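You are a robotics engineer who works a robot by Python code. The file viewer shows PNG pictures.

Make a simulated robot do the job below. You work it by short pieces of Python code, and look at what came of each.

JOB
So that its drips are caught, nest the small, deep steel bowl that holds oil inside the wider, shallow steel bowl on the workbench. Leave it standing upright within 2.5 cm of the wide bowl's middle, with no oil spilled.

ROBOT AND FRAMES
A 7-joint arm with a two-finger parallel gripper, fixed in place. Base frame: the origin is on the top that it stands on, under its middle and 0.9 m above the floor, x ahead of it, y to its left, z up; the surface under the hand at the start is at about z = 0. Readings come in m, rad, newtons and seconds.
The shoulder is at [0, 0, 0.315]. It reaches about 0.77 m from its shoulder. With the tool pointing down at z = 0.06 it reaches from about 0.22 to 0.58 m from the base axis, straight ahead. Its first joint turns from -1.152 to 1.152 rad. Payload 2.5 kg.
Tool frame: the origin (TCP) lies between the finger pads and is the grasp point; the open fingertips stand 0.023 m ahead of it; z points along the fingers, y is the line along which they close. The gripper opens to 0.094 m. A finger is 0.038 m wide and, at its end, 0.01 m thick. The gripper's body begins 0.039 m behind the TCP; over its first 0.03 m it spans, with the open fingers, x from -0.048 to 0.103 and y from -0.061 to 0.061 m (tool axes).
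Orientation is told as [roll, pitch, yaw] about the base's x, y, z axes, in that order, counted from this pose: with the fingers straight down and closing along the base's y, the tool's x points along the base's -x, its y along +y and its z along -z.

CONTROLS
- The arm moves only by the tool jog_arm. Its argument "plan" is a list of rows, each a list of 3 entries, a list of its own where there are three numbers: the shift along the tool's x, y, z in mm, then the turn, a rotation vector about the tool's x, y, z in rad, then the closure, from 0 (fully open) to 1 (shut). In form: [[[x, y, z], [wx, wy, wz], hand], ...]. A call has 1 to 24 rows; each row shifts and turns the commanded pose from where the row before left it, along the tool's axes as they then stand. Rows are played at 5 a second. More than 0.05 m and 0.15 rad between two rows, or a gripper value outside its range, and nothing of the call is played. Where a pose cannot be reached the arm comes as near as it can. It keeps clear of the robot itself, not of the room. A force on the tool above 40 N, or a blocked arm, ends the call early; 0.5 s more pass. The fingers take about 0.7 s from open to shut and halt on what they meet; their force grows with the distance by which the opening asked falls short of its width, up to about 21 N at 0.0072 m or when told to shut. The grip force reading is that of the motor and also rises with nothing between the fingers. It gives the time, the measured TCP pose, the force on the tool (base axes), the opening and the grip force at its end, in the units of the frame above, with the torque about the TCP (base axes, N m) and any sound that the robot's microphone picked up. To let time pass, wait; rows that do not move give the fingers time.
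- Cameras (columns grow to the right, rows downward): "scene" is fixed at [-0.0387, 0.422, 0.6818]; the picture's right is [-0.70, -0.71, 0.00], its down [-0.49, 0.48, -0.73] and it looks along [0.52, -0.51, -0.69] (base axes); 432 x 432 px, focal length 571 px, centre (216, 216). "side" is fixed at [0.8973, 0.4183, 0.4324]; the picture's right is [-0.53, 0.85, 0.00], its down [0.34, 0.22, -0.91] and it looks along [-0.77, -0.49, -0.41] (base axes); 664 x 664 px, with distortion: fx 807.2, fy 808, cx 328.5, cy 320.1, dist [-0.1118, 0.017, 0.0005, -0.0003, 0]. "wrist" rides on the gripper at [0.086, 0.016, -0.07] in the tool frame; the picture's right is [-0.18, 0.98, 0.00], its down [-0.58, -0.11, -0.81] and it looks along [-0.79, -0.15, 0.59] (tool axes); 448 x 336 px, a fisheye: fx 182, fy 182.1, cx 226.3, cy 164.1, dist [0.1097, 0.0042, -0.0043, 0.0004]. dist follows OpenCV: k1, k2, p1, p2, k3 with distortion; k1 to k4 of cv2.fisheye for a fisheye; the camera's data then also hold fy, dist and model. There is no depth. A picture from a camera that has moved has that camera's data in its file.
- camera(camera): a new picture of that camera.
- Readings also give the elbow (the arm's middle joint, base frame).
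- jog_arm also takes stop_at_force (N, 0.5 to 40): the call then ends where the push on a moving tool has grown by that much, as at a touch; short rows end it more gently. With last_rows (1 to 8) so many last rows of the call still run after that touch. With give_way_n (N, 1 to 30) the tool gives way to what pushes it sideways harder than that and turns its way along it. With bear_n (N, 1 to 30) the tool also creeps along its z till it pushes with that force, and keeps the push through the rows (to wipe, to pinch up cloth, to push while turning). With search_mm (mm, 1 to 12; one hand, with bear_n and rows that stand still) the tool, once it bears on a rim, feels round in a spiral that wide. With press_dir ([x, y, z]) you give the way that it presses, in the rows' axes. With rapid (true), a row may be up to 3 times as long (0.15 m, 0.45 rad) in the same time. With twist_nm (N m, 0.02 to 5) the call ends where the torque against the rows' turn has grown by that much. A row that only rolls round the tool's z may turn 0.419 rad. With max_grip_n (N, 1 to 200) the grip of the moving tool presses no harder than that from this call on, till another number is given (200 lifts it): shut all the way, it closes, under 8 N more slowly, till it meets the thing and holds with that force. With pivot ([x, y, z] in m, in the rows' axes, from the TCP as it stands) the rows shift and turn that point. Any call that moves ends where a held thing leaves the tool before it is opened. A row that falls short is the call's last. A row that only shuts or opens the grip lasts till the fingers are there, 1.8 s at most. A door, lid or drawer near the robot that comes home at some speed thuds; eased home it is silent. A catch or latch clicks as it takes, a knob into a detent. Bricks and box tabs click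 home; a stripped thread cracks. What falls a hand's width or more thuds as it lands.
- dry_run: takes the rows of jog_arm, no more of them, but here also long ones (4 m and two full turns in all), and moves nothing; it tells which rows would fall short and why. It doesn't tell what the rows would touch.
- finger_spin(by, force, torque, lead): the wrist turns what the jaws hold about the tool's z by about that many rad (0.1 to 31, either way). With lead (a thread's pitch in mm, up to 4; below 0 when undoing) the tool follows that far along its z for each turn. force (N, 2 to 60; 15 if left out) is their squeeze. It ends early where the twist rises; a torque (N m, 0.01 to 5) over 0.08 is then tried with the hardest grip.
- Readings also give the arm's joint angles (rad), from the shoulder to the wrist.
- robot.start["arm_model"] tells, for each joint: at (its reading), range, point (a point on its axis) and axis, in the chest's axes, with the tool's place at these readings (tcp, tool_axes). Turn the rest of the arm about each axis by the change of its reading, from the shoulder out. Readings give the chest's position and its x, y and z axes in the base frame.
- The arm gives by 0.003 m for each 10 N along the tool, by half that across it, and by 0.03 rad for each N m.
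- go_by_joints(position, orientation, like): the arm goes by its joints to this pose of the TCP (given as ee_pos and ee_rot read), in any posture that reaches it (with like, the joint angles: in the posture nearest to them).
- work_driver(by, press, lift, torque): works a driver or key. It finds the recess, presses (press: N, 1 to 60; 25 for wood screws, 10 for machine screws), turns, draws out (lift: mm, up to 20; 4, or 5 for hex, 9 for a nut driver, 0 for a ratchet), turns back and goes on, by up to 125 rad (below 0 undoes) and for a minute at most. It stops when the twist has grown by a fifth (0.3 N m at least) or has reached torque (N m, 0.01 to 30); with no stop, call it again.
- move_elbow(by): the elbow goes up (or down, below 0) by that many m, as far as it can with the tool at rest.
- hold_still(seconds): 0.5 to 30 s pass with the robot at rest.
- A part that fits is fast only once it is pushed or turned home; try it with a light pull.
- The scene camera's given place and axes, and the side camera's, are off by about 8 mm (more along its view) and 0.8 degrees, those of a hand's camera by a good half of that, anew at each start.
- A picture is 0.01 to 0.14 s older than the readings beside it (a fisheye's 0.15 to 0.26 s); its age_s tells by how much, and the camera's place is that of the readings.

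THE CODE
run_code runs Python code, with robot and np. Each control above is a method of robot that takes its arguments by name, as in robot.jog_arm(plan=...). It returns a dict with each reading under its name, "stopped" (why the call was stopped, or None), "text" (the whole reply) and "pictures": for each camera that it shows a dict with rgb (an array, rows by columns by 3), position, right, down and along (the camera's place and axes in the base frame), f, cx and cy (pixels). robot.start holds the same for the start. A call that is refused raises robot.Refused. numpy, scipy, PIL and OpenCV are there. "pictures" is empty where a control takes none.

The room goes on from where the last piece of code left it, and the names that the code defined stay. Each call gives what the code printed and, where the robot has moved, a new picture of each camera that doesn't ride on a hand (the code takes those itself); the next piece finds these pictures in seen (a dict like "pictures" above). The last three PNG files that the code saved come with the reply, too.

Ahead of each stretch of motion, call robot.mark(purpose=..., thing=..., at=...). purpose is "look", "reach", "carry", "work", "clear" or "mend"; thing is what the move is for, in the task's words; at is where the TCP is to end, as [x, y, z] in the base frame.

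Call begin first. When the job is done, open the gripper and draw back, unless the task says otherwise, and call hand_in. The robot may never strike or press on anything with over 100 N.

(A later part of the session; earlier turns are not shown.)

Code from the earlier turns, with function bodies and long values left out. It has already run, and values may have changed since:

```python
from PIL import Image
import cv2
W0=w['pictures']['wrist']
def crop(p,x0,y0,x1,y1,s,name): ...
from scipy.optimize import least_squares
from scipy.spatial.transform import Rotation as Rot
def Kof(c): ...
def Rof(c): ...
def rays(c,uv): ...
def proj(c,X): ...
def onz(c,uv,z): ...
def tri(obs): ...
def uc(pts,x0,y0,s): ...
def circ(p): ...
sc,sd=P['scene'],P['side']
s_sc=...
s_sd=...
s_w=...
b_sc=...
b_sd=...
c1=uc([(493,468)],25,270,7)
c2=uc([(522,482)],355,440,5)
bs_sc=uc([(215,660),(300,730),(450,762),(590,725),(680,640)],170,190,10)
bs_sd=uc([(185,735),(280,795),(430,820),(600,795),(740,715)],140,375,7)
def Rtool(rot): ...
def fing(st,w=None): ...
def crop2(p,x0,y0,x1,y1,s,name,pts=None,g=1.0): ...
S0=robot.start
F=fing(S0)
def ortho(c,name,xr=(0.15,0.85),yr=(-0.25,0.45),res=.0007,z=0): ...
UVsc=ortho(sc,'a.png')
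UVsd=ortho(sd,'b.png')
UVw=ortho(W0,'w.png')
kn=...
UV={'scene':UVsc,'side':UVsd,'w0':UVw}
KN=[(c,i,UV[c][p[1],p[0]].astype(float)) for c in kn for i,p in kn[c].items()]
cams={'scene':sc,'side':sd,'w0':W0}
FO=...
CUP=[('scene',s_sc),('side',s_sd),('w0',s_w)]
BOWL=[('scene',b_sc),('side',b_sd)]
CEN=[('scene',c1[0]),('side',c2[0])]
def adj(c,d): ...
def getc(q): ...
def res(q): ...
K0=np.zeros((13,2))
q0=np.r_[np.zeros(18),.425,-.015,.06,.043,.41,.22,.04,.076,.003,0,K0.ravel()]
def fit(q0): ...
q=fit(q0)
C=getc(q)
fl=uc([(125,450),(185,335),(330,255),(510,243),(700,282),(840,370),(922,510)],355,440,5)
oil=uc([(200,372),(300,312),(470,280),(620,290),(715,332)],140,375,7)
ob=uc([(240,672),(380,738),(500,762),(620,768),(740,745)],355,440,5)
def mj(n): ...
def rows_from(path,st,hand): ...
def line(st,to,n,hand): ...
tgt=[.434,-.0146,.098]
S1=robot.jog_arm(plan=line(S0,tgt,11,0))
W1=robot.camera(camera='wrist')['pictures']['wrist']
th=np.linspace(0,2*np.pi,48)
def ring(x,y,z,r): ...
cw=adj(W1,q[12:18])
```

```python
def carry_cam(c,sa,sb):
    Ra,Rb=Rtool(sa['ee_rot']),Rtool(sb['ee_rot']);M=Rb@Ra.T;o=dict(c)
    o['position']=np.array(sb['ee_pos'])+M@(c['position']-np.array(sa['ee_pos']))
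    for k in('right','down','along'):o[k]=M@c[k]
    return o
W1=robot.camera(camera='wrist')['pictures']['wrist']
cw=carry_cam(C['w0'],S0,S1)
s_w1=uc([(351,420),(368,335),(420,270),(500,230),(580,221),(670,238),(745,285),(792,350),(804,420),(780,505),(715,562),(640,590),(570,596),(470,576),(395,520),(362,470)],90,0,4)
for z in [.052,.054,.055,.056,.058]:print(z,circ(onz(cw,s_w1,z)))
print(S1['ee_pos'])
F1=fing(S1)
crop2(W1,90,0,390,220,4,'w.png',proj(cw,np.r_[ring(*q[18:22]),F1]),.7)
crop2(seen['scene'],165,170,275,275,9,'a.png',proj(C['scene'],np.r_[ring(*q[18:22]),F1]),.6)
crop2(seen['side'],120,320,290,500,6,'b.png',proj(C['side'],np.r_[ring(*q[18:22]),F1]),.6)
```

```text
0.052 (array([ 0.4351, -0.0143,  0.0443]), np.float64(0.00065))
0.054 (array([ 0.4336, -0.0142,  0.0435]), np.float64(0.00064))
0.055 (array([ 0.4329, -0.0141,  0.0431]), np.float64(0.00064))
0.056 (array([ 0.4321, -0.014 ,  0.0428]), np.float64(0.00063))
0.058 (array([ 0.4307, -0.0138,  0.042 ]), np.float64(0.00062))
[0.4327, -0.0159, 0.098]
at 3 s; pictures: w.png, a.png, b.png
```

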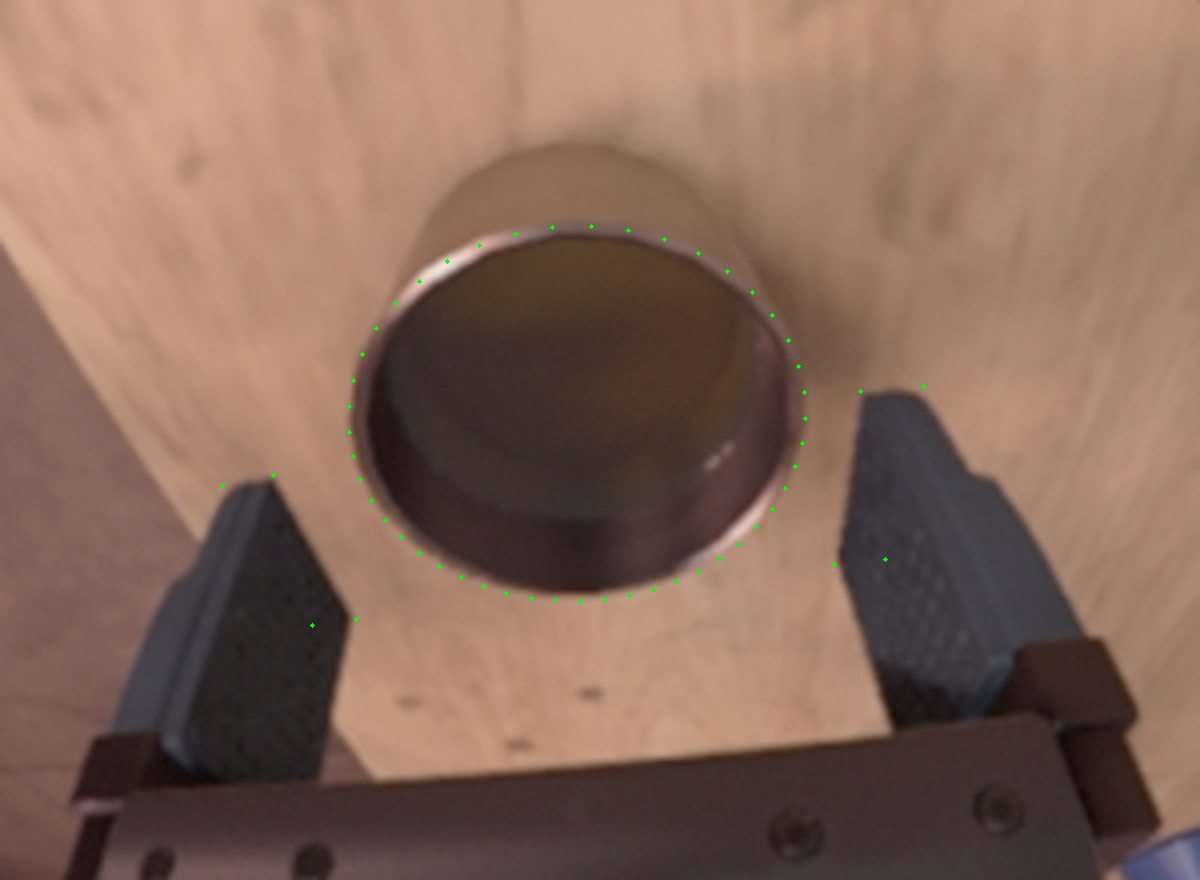

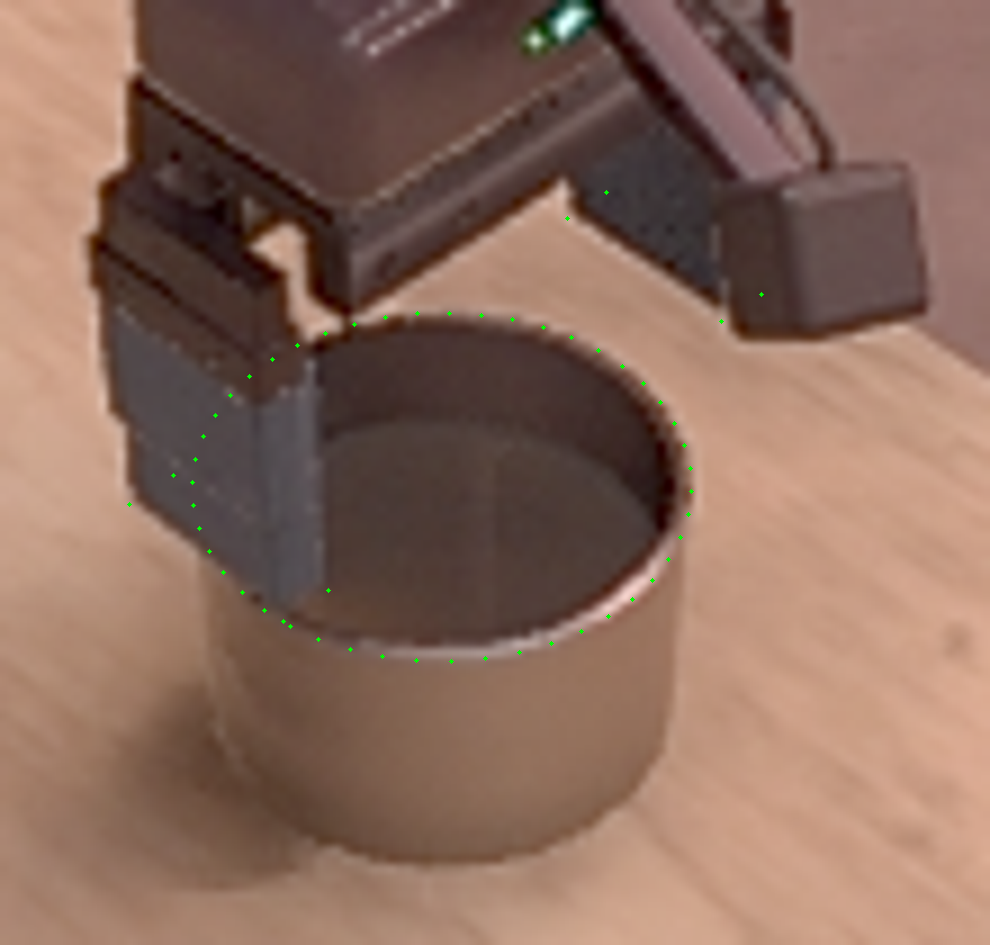

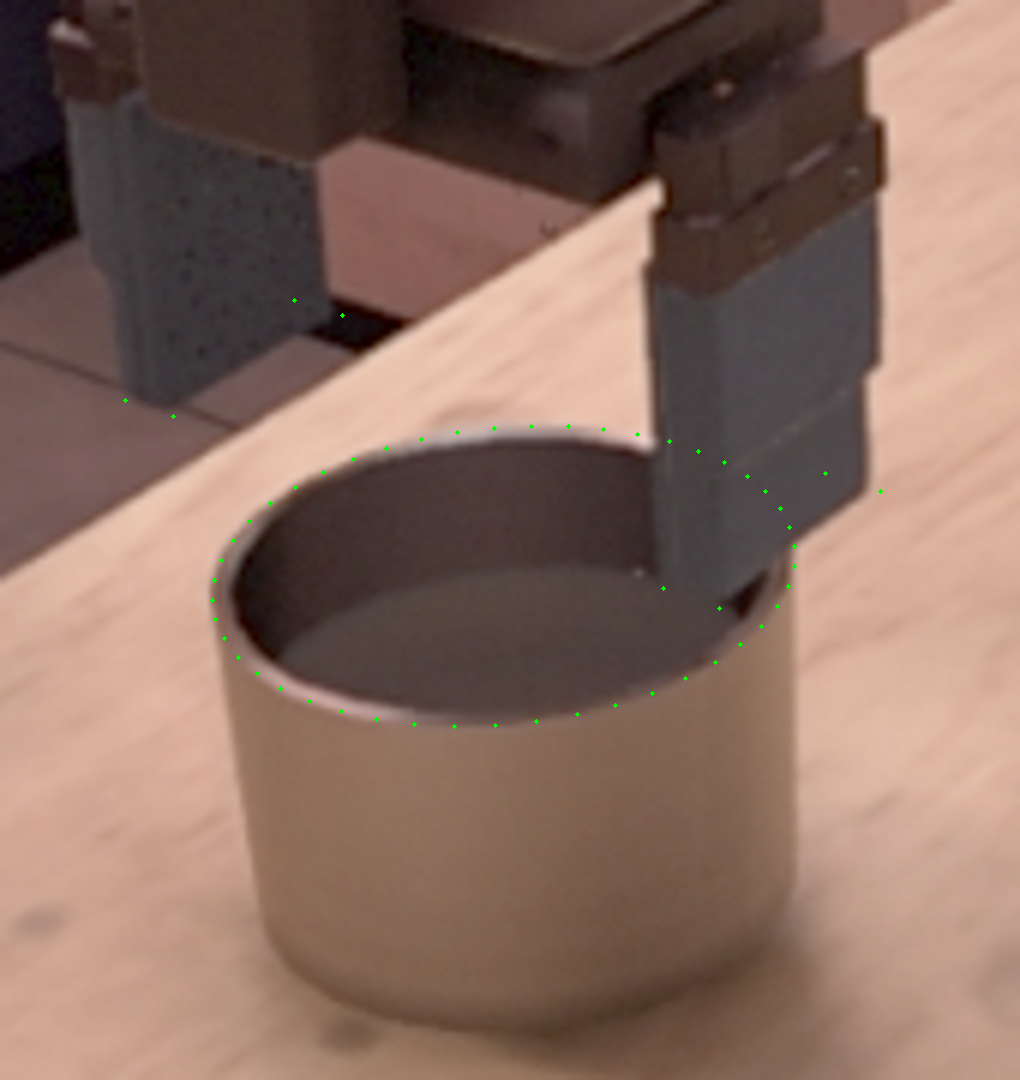

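```python
p=np.array(S1['ee_pos']);g=np.array([.4330,-.0141,.040])
n=8;s=np.linspace(0,1,n+1)
path=np.c_[p[0]+(g[0]-p[0])*np.clip(s*4,0,1),p[1]+(g[1]-p[1])*np.clip(s*4,0,1),p[2]+(g[2]-p[2])*s]
robot.mark(purpose='reach',thing='small, deep steel bowl that holds oil',at=g.tolist())
S2=robot.jog_arm(plan=rows_from(path,S1,0),stop_at_force=4)
print(S2['text'])
if not S2['stopped'] and abs(S2['ee_pos'][2]-g[2])<.003:
    S3=robot.jog_arm(plan=[[[0,0,0],[0,0,0],1]],max_grip_n=21)
    print(S3['text'])
W2=robot.camera(camera='wrist')['pictures']['wrist']
crop2(W2,60,0,420,260,3,'w.png',None,.7)
```

```text
time_s: 5.5
ee_pos: [0.434, -0.0142, 0.0403]
ee_rot: [0.001, 0.0, -0.001]
ft_force: [0.1, 0.0, -0.3]
torque: [0.0, -0.02, -0.03]
width: 0.0941
grip_force: 0.3
joint angles: [0.033, 0.977, 0.002, 1.655, -0.003, 0.51, -0.03]
elbow: [0.2658, -0.0087, 0.4614]
joints allow a turn about the tool's z of: [3.84, -3.665]
chest position: [0.0004, 0.0007, 0.3156]
chest axes: [[1.0, 0.0, 0.0], [0.0, 1.0, 0.0], [0.0, 0.0, 1.0]]
time_s: 6.4
ee_pos: [0.4342, -0.0143, 0.0402]
ee_rot: [0.001, 0.0, -0.001]
ft_force: [0.6, -0.2, 0.4]
mean force: [0.28, -0.24, -0.05]
torque: [0.06, 0.02, -0.05]
width: 0.0872
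grip_force: 21.2
joint angles: [0.035, 0.979, 0.002, 1.653, -0.003, 0.51, -0.03]
elbow: [0.2658, -0.0087, 0.4614]
joints allow a turn about the tool's z of: [3.84, -3.665]
chest position: [0.0004, 0.0007, 0.3156]
chest axes: [[1.0, 0.0, 0.0], [0.0, 1.0, 0.0], [0.0, 0.0, 1.0]]
at 6 s; pictures: scene, side, w.png
```

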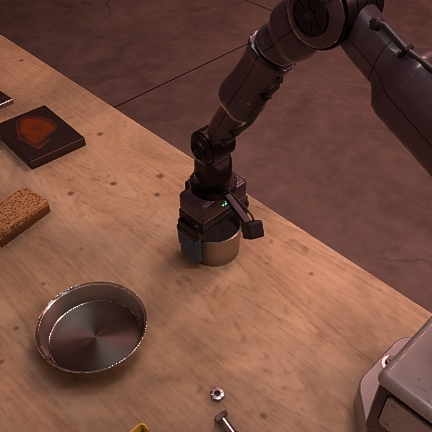

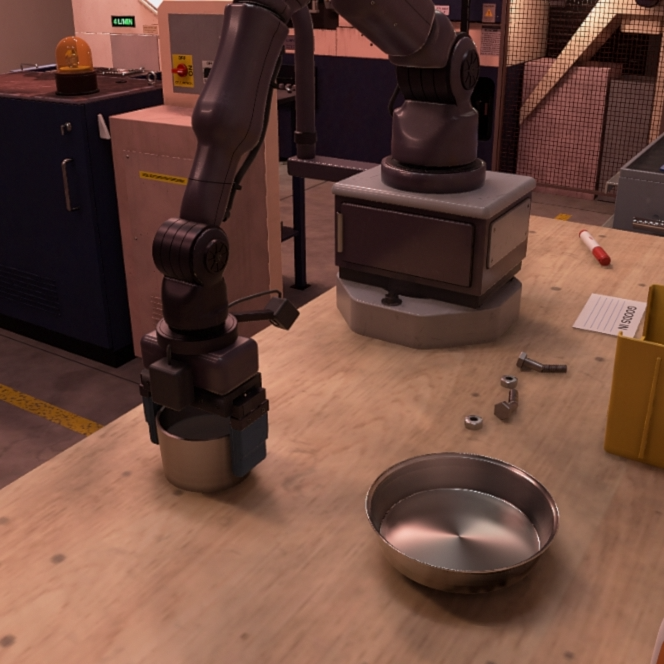

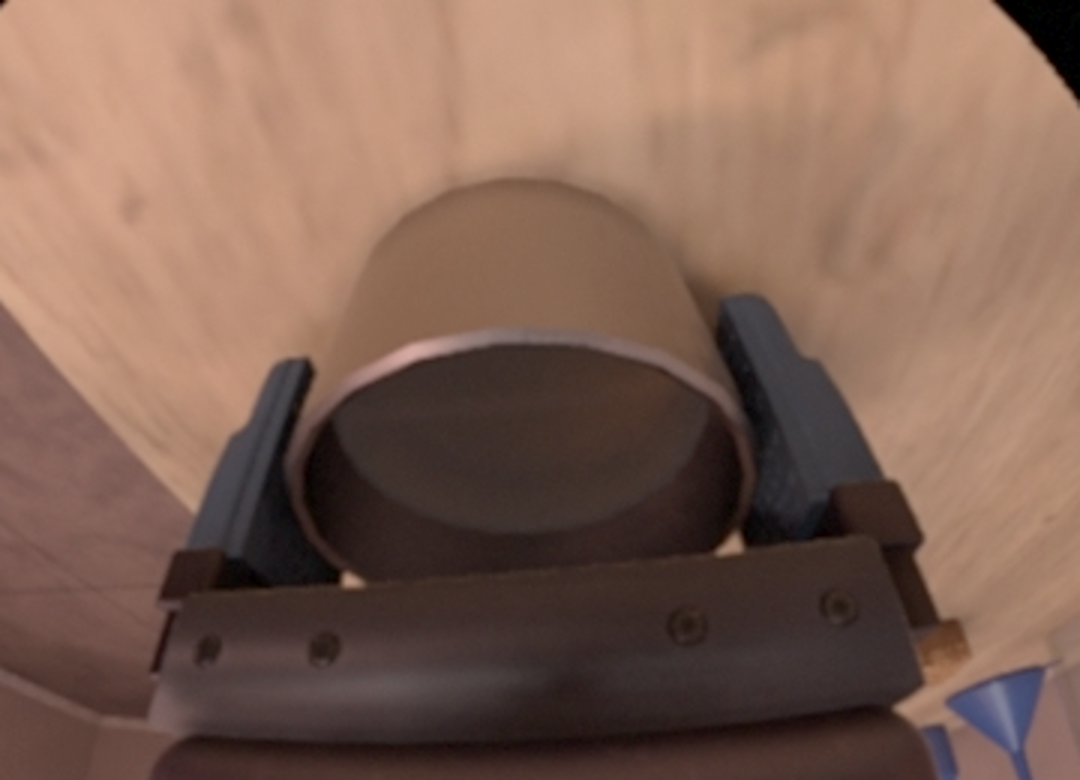

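```python
def ss(t,a,b):
    u=np.clip((t-a)/(b-a),0,1);return 10*u**3-15*u**4+6*u**5
p=np.array(S3['ee_pos']);e=np.array([.420,.230,.092])
t=np.arange(25.)
path=np.c_[p[0]+(e[0]-p[0])*ss(t,4,23),p[1]+(e[1]-p[1])*ss(t,4,23),p[2]+(.112-p[2])*ss(t,0,10)+(e[2]-.112)*ss(t,18,24)]
plan=rows_from(path,S3,1)
d=robot.dry_run(plan=plan);print(d['text'])
```

```text
every row is in reach
at 6 s; pictures: scene, side
```

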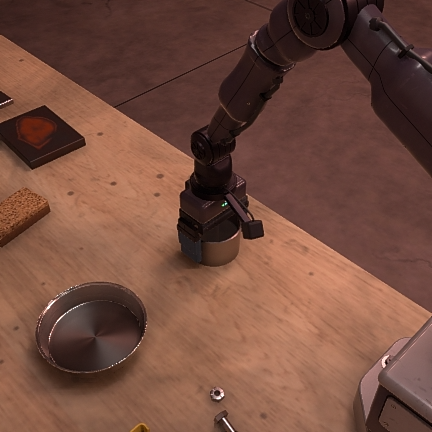

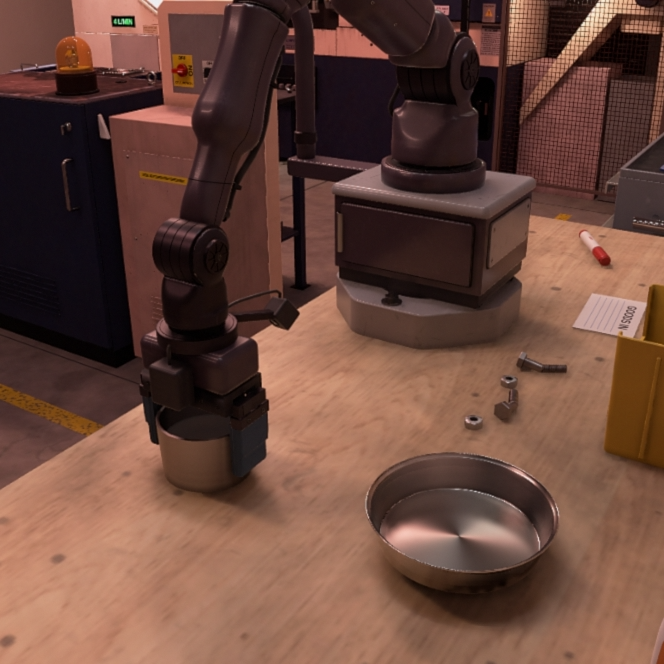

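```python
robot.mark(purpose='carry',thing='small, deep steel bowl that holds oil',at=e.tolist())
S4=robot.jog_arm(plan=plan);print(S4['text'])
W3=robot.camera(camera='wrist')['pictures']['wrist']
cw=carry_cam(C['w0'],S0,S4);p=np.array(S4['ee_pos'])
pts=np.r_[ring(*q[22:26]),ring(p[0]-.0005,p[1],p[2]+.0147,.0435)]
crop2(W3,60,0,420,260,3,'w.png',proj(cw,pts),.7)
sd4=robot.camera(camera='side')['pictures']['side']
crop2(sd4,345,370,585,610,4,'b.png',proj(C['side'],np.r_[pts,ring(p[0]-.0005,p[1],p[2]-.04,.0415)]),.7)
```

```text
time_s: 11.4
ee_pos: [0.4194, 0.2299, 0.0918]
ee_rot: [0.001, 0.0, -0.001]
ft_force: [0.6, 0.8, -3.0]
torque: [0.0, -0.03, 0.01]
width: 0.0872
grip_force: 20.7
joint angles: [-0.511, 0.942, -0.016, 1.475, 0.021, 0.724, 0.487]
elbow: [0.2256, 0.1247, 0.4709]
joints allow a turn about the tool's z of: [3.142, -4.189]
chest position: [0.0004, 0.0007, 0.3156]
chest axes: [[1.0, 0.0, 0.0], [0.0, 1.0, 0.0], [0.0, 0.0, 1.0]]
at 11 s; pictures: scene, side, w.png, b.png
```

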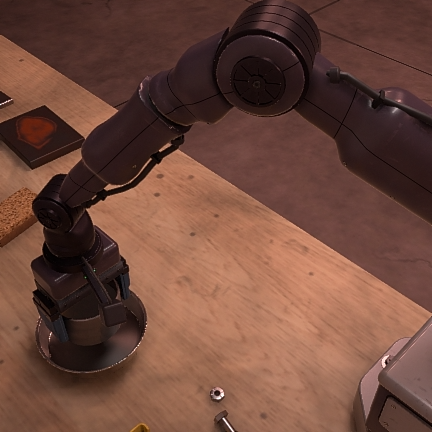

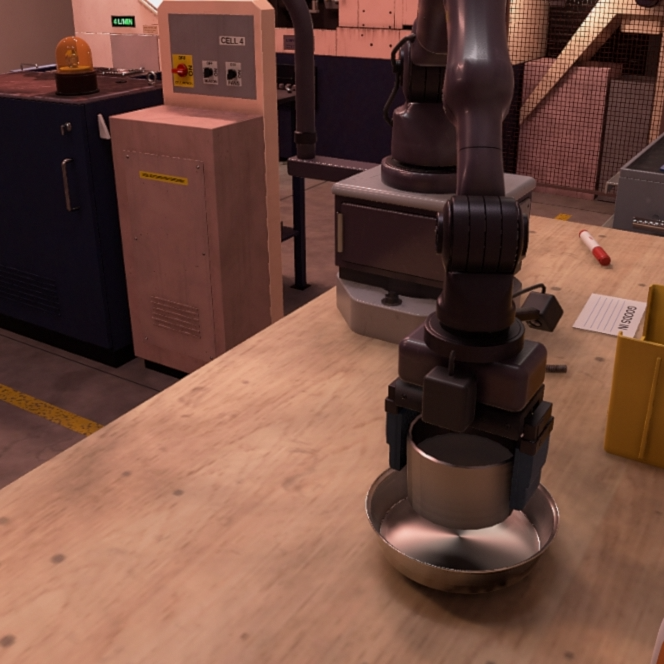

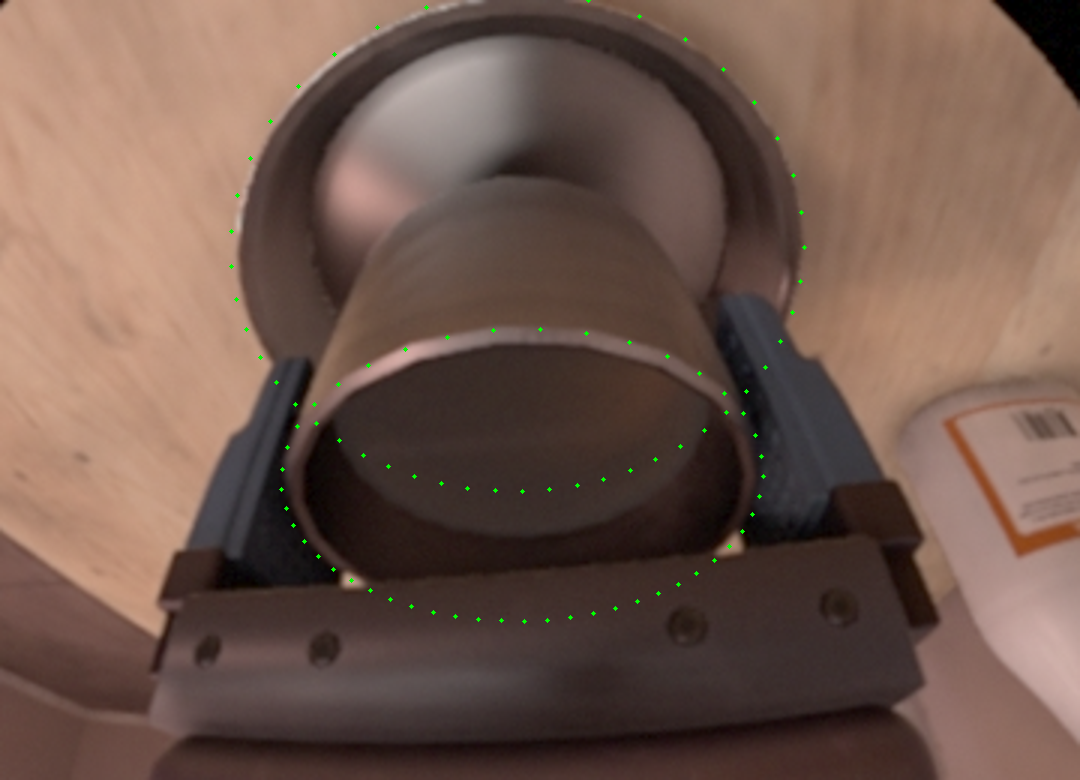

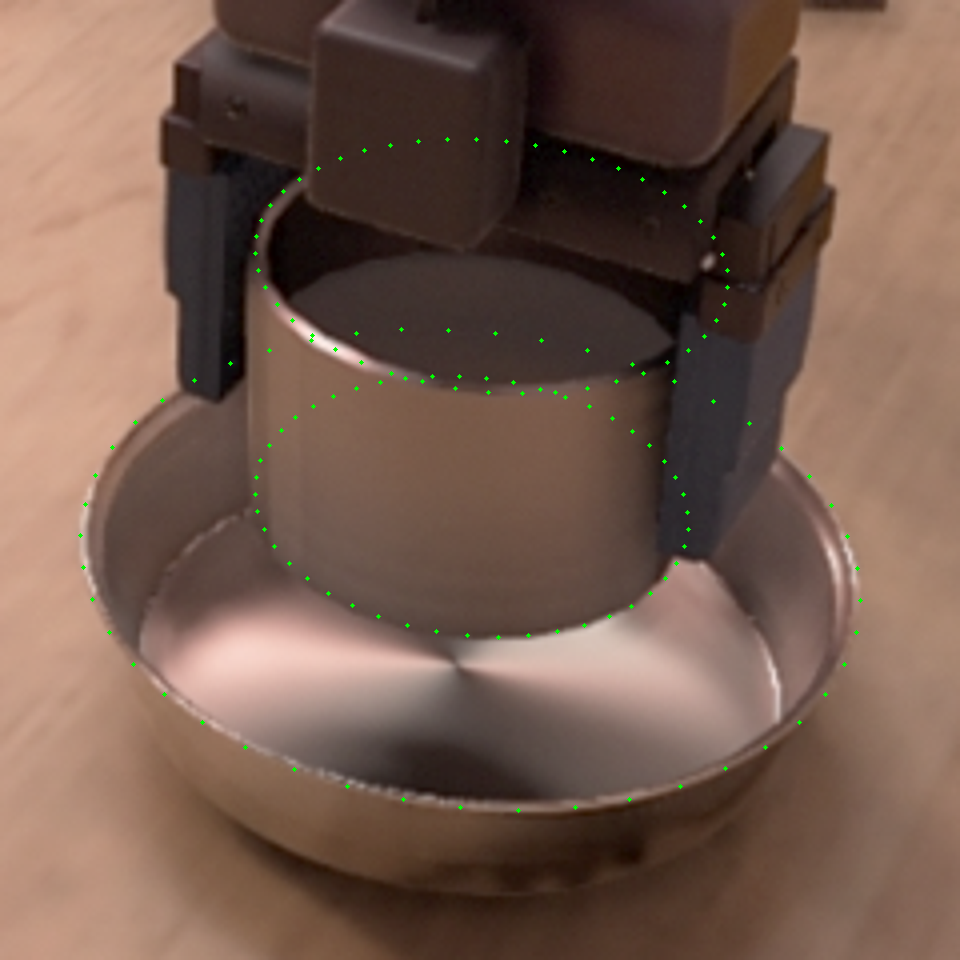

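```python
dz=[3,5,5,5,5,5,4,2.5]+[1.2]*14
p=np.array(S4['ee_pos']);z=p[2]-np.r_[0,np.cumsum(dz)]/1000
k=np.clip(np.arange(len(z))/4,0,1)
path=np.c_[p[0]+.0003*k,p[1]+.0008*k,z]
robot.mark(purpose='carry',thing='small, deep steel bowl that holds oil',at=[.420,.2305,.052])
S5=robot.jog_arm(plan=rows_from(path,S4,1),stop_at_force=3);print(S5['text'])
crop2(robot.camera(camera='wrist')['pictures']['wrist'],60,0,420,260,3,'w.png',None,.7)
crop2(robot.camera(camera='side')['pictures']['side'],345,370,585,610,4,'b.png',None,.7)
```

```text
time_s: 14.5
ee_pos: [0.4204, 0.2297, 0.0543]
ee_rot: [0.001, 0.0, -0.001]
ft_force: [-0.1, -0.2, -2.9]
torque: [0.0, 0.04, 0.02]
width: 0.0872
grip_force: 21.3
joint angles: [-0.511, 1.037, -0.014, 1.44, 0.021, 0.667, 0.489]
elbow: [0.2391, 0.1312, 0.4425]
joints allow a turn about the tool's z of: [3.142, -4.189]
chest position: [0.0004, 0.0007, 0.3156]
chest axes: [[1.0, 0.0, 0.0], [0.0, 1.0, 0.0], [0.0, 0.0, 1.0]]
stopped in row 13: the force on the tool changed by as much as was asked; the commanded pose now lies on the row's line, as far along as the tool got
at 14 s; pictures: scene, side, w.png, b.png
```

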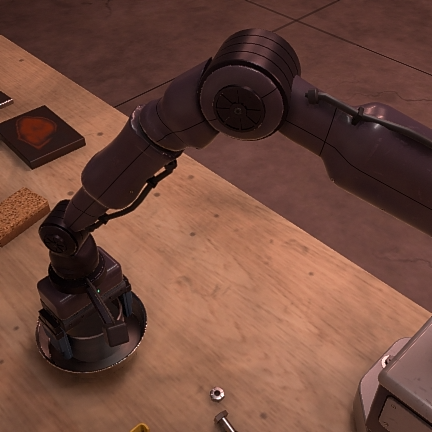

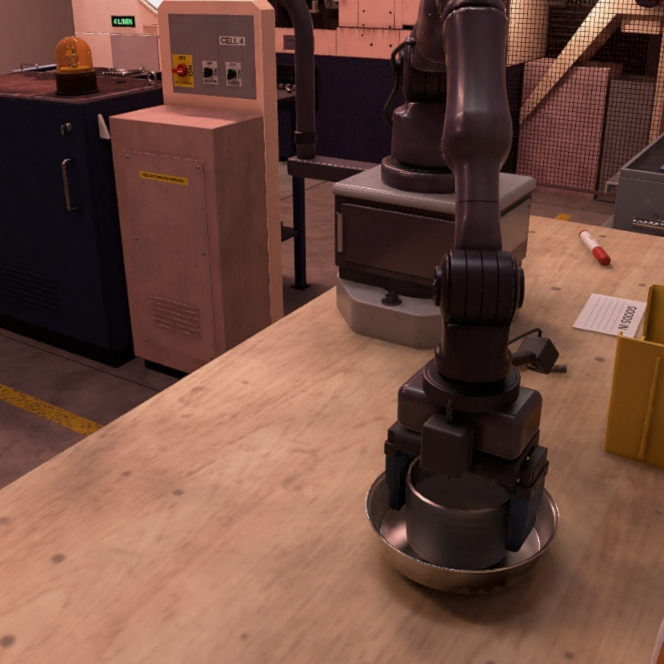

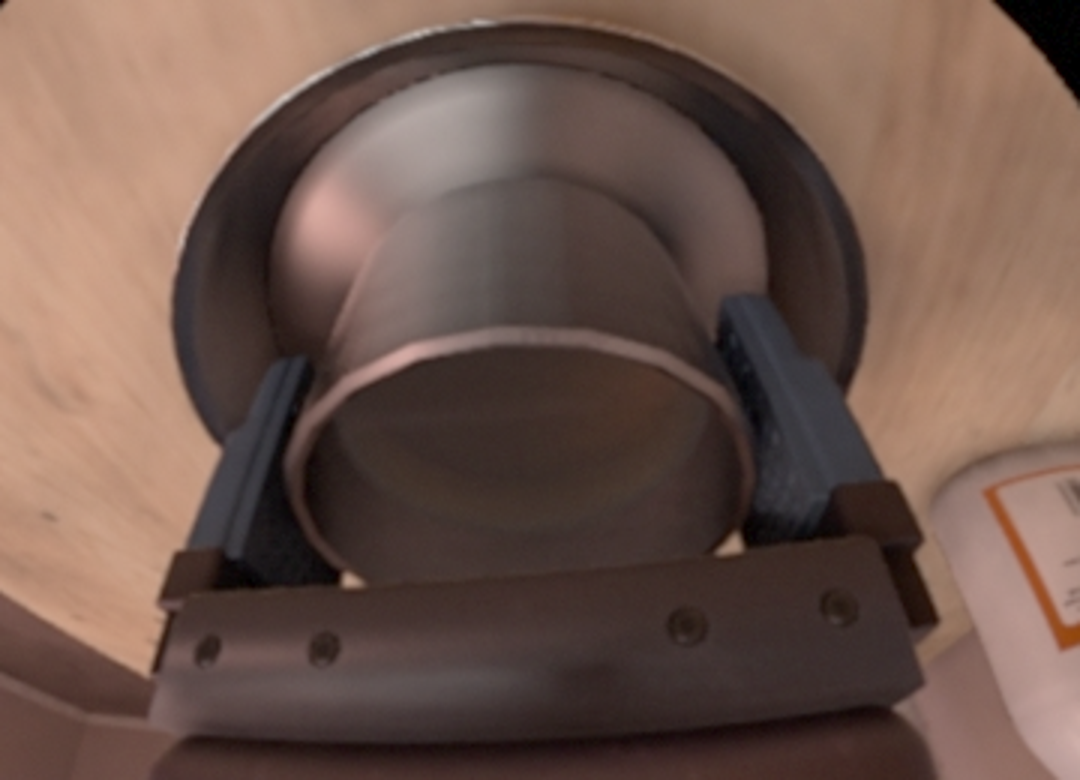

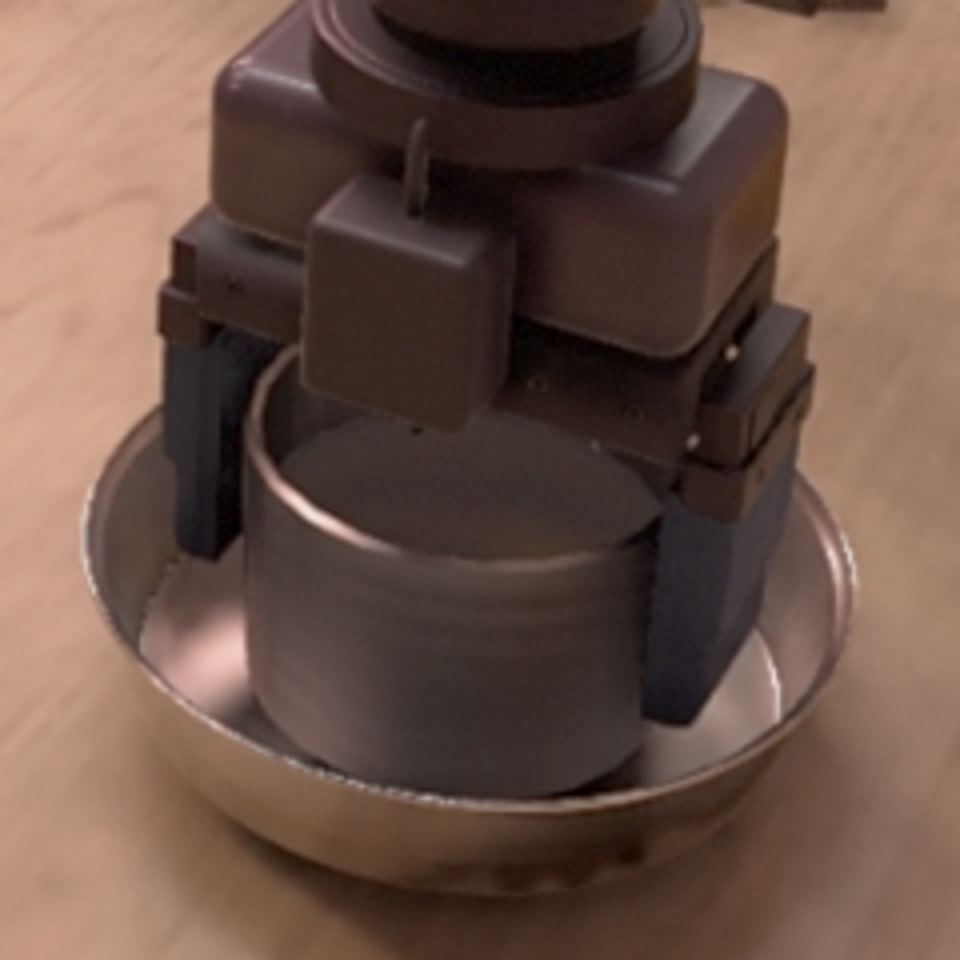

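```python
robot.mark(purpose='carry',thing='small, deep steel bowl that holds oil',at=[.420,.230,.053])
S6=robot.jog_arm(plan=[[[0,0,1.2],[0,0,0],1]]+[[[0,0,0],[0,0,0],1]]*3);print(S6['text'])
```

```text
time_s: 15.3
ee_pos: [0.4205, 0.2297, 0.0542]
ee_rot: [0.001, 0.0, -0.001]
ft_force: [-0.8, -0.6, 2.2]
mean force: [-0.87, -0.7, 2.02]
torque: [-0.02, 0.02, 0.02]
width: 0.0872
grip_force: 21.2
joint angles: [-0.513, 1.037, -0.014, 1.438, 0.021, 0.667, 0.489]
elbow: [0.2391, 0.1312, 0.4425]
joints allow a turn about the tool's z of: [3.142, -4.189]
chest position: [0.0004, 0.0007, 0.3156]
chest axes: [[1.0, 0.0, 0.0], [0.0, 1.0, 0.0], [0.0, 0.0, 1.0]]
at 15 s; pictures: scene, side
```

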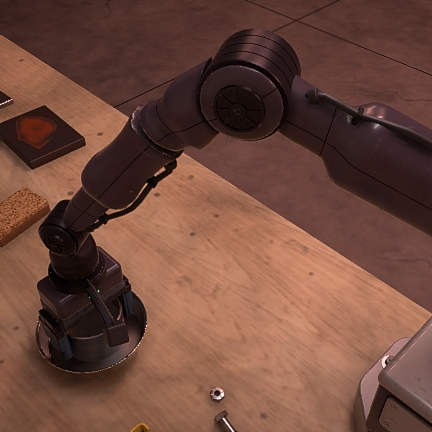

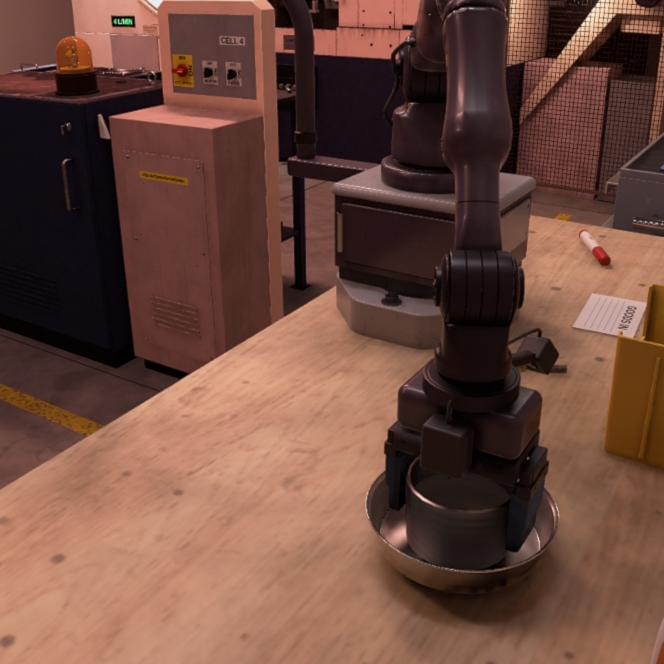

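```python
p=np.array(S6['ee_pos']);e=[float(p[0]),float(p[1]),.21]
robot.mark(purpose='clear',thing='small, deep steel bowl that holds oil',at=e)
S7=robot.jog_arm(plan=[[[0,0,0],[0,0,0],0]]);print(S7['text'])
if S7['width']>.093:
    S8=robot.jog_arm(plan=line(S6,e,12,0));print(S8['text'])
    W4=robot.camera(camera='wrist')['pictures']['wrist']
    cw=carry_cam(C['w0'],S0,S8)
    pts=np.r_[ring(*q[22:26]),ring(q[22],q[23],.0685,.0435)]
    crop2(W4,130,0,370,170,4,'w.png',proj(cw,pts),.7)
    crop2(robot.camera(camera='side')['pictures']['side'],345,410,585,610,4,'b.png',proj(C['side'],pts),.7)
    crop2(robot.camera(camera='scene')['pictures']['scene'],25,260,160,390,7,'a.png',proj(C['scene'],pts),.7)
```

```text
time_s: 16.3
ee_pos: [0.4203, 0.2297, 0.0543]
ee_rot: [0.001, 0.0, -0.001]
ft_force: [0.9, 0.5, 1.1]
mean force: [-0.26, -0.25, -0.77]
torque: [0.0, 0.0, 0.0]
width: 0.094
grip_force: 0.1
joint angles: [-0.513, 1.035, -0.014, 1.44, 0.021, 0.665, 0.489]
elbow: [0.2391, 0.1312, 0.4425]
joints allow a turn about the tool's z of: [3.142, -4.189]
chest position: [0.0004, 0.0007, 0.3156]
chest axes: [[1.0, 0.0, 0.0], [0.0, 1.0, 0.0], [0.0, 0.0, 1.0]]
time_s: 18.9
ee_pos: [0.42, 0.2313, 0.2075]
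ee_rot: [0.001, 0.0, -0.001]
ft_force: [1.2, -0.1, -0.6]
torque: [-0.02, 0.0, -0.03]
width: 0.094
grip_force: 0.0
joint angles: [-0.517, 0.705, -0.019, 1.463, 0.016, 0.974, 0.492]
elbow: [0.1883, 0.1046, 0.5286]
joints allow a turn about the tool's z of: [2.967, -4.014]
chest position: [0.0004, 0.0007, 0.3156]
chest axes: [[1.0, 0.0, 0.0], [0.0, 1.0, 0.0], [0.0, 0.0, 1.0]]
at 19 s; pictures: scene, side, w.png, b.png, a.png
```

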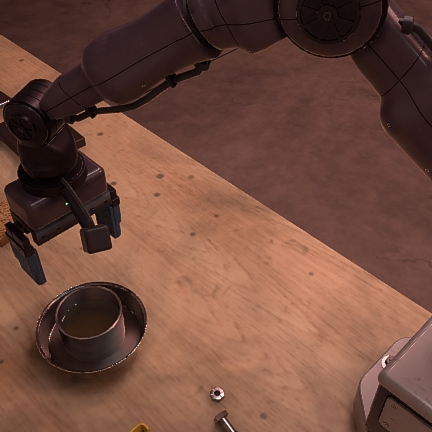

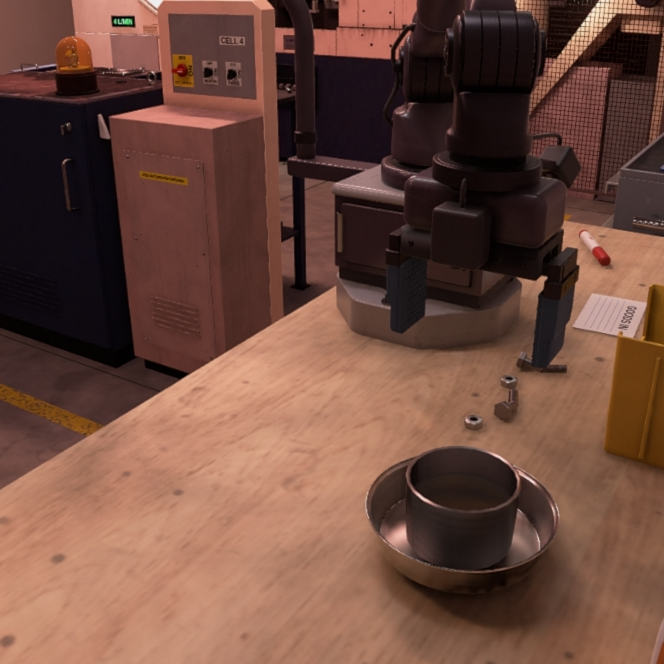

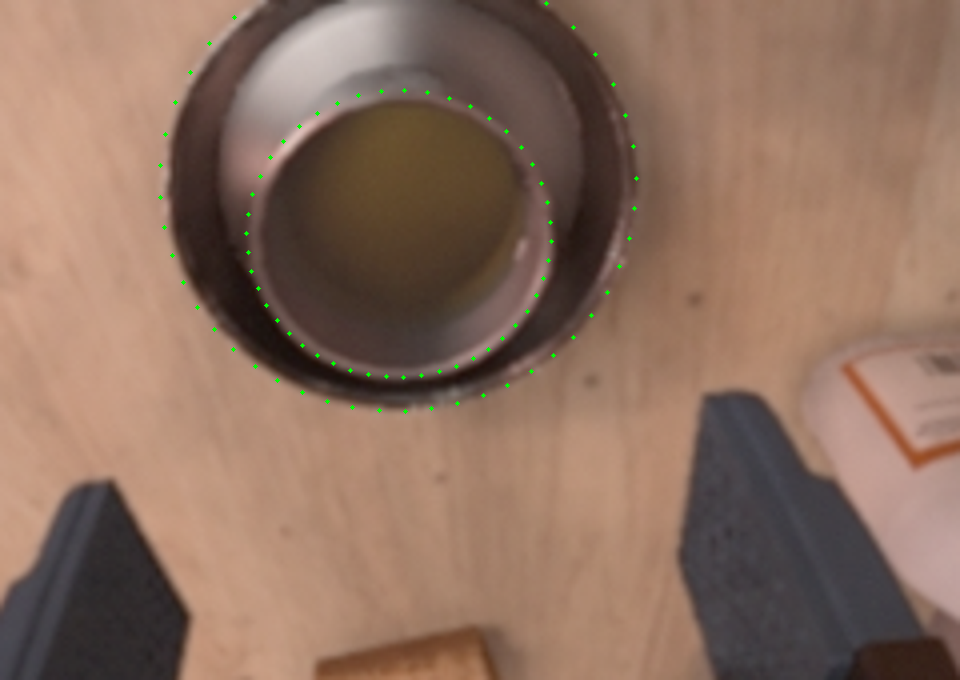

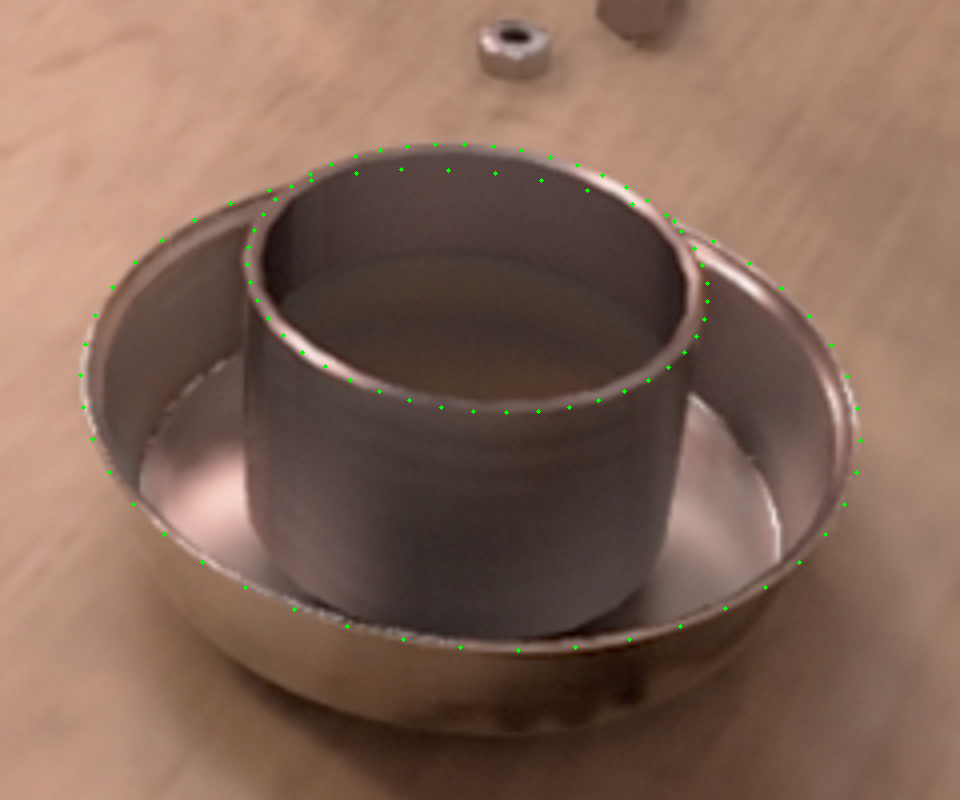

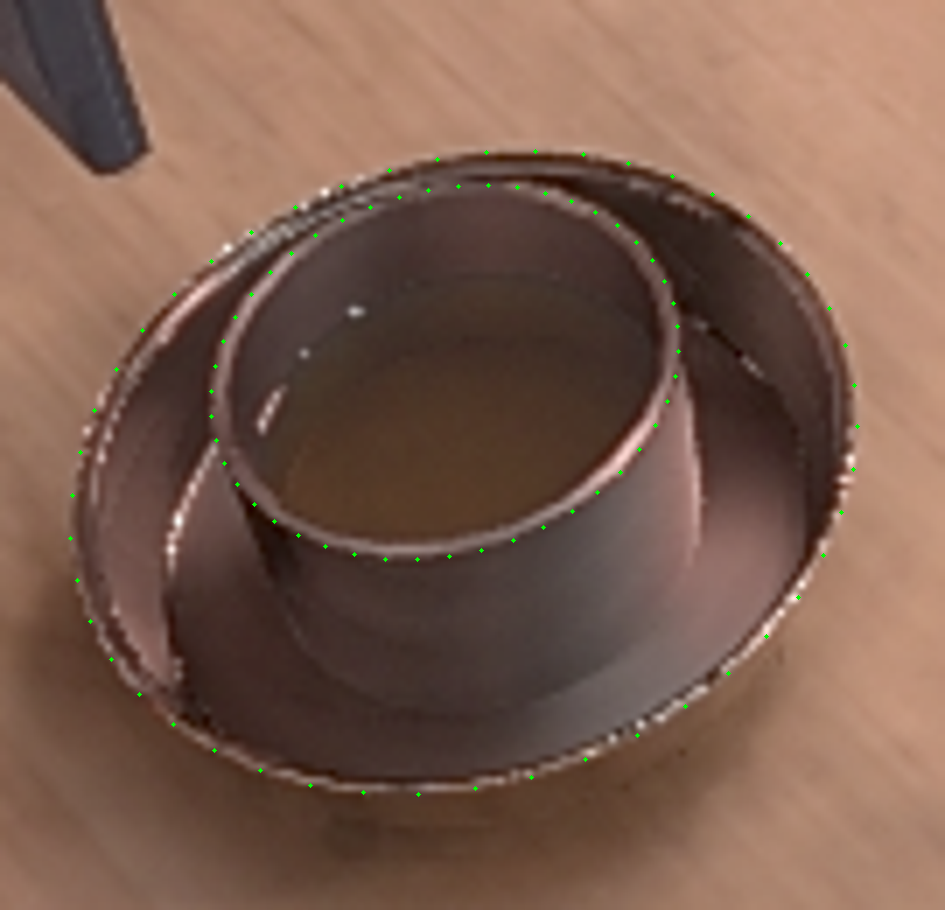

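Request:
hand_in()

```text
Handed in.
```

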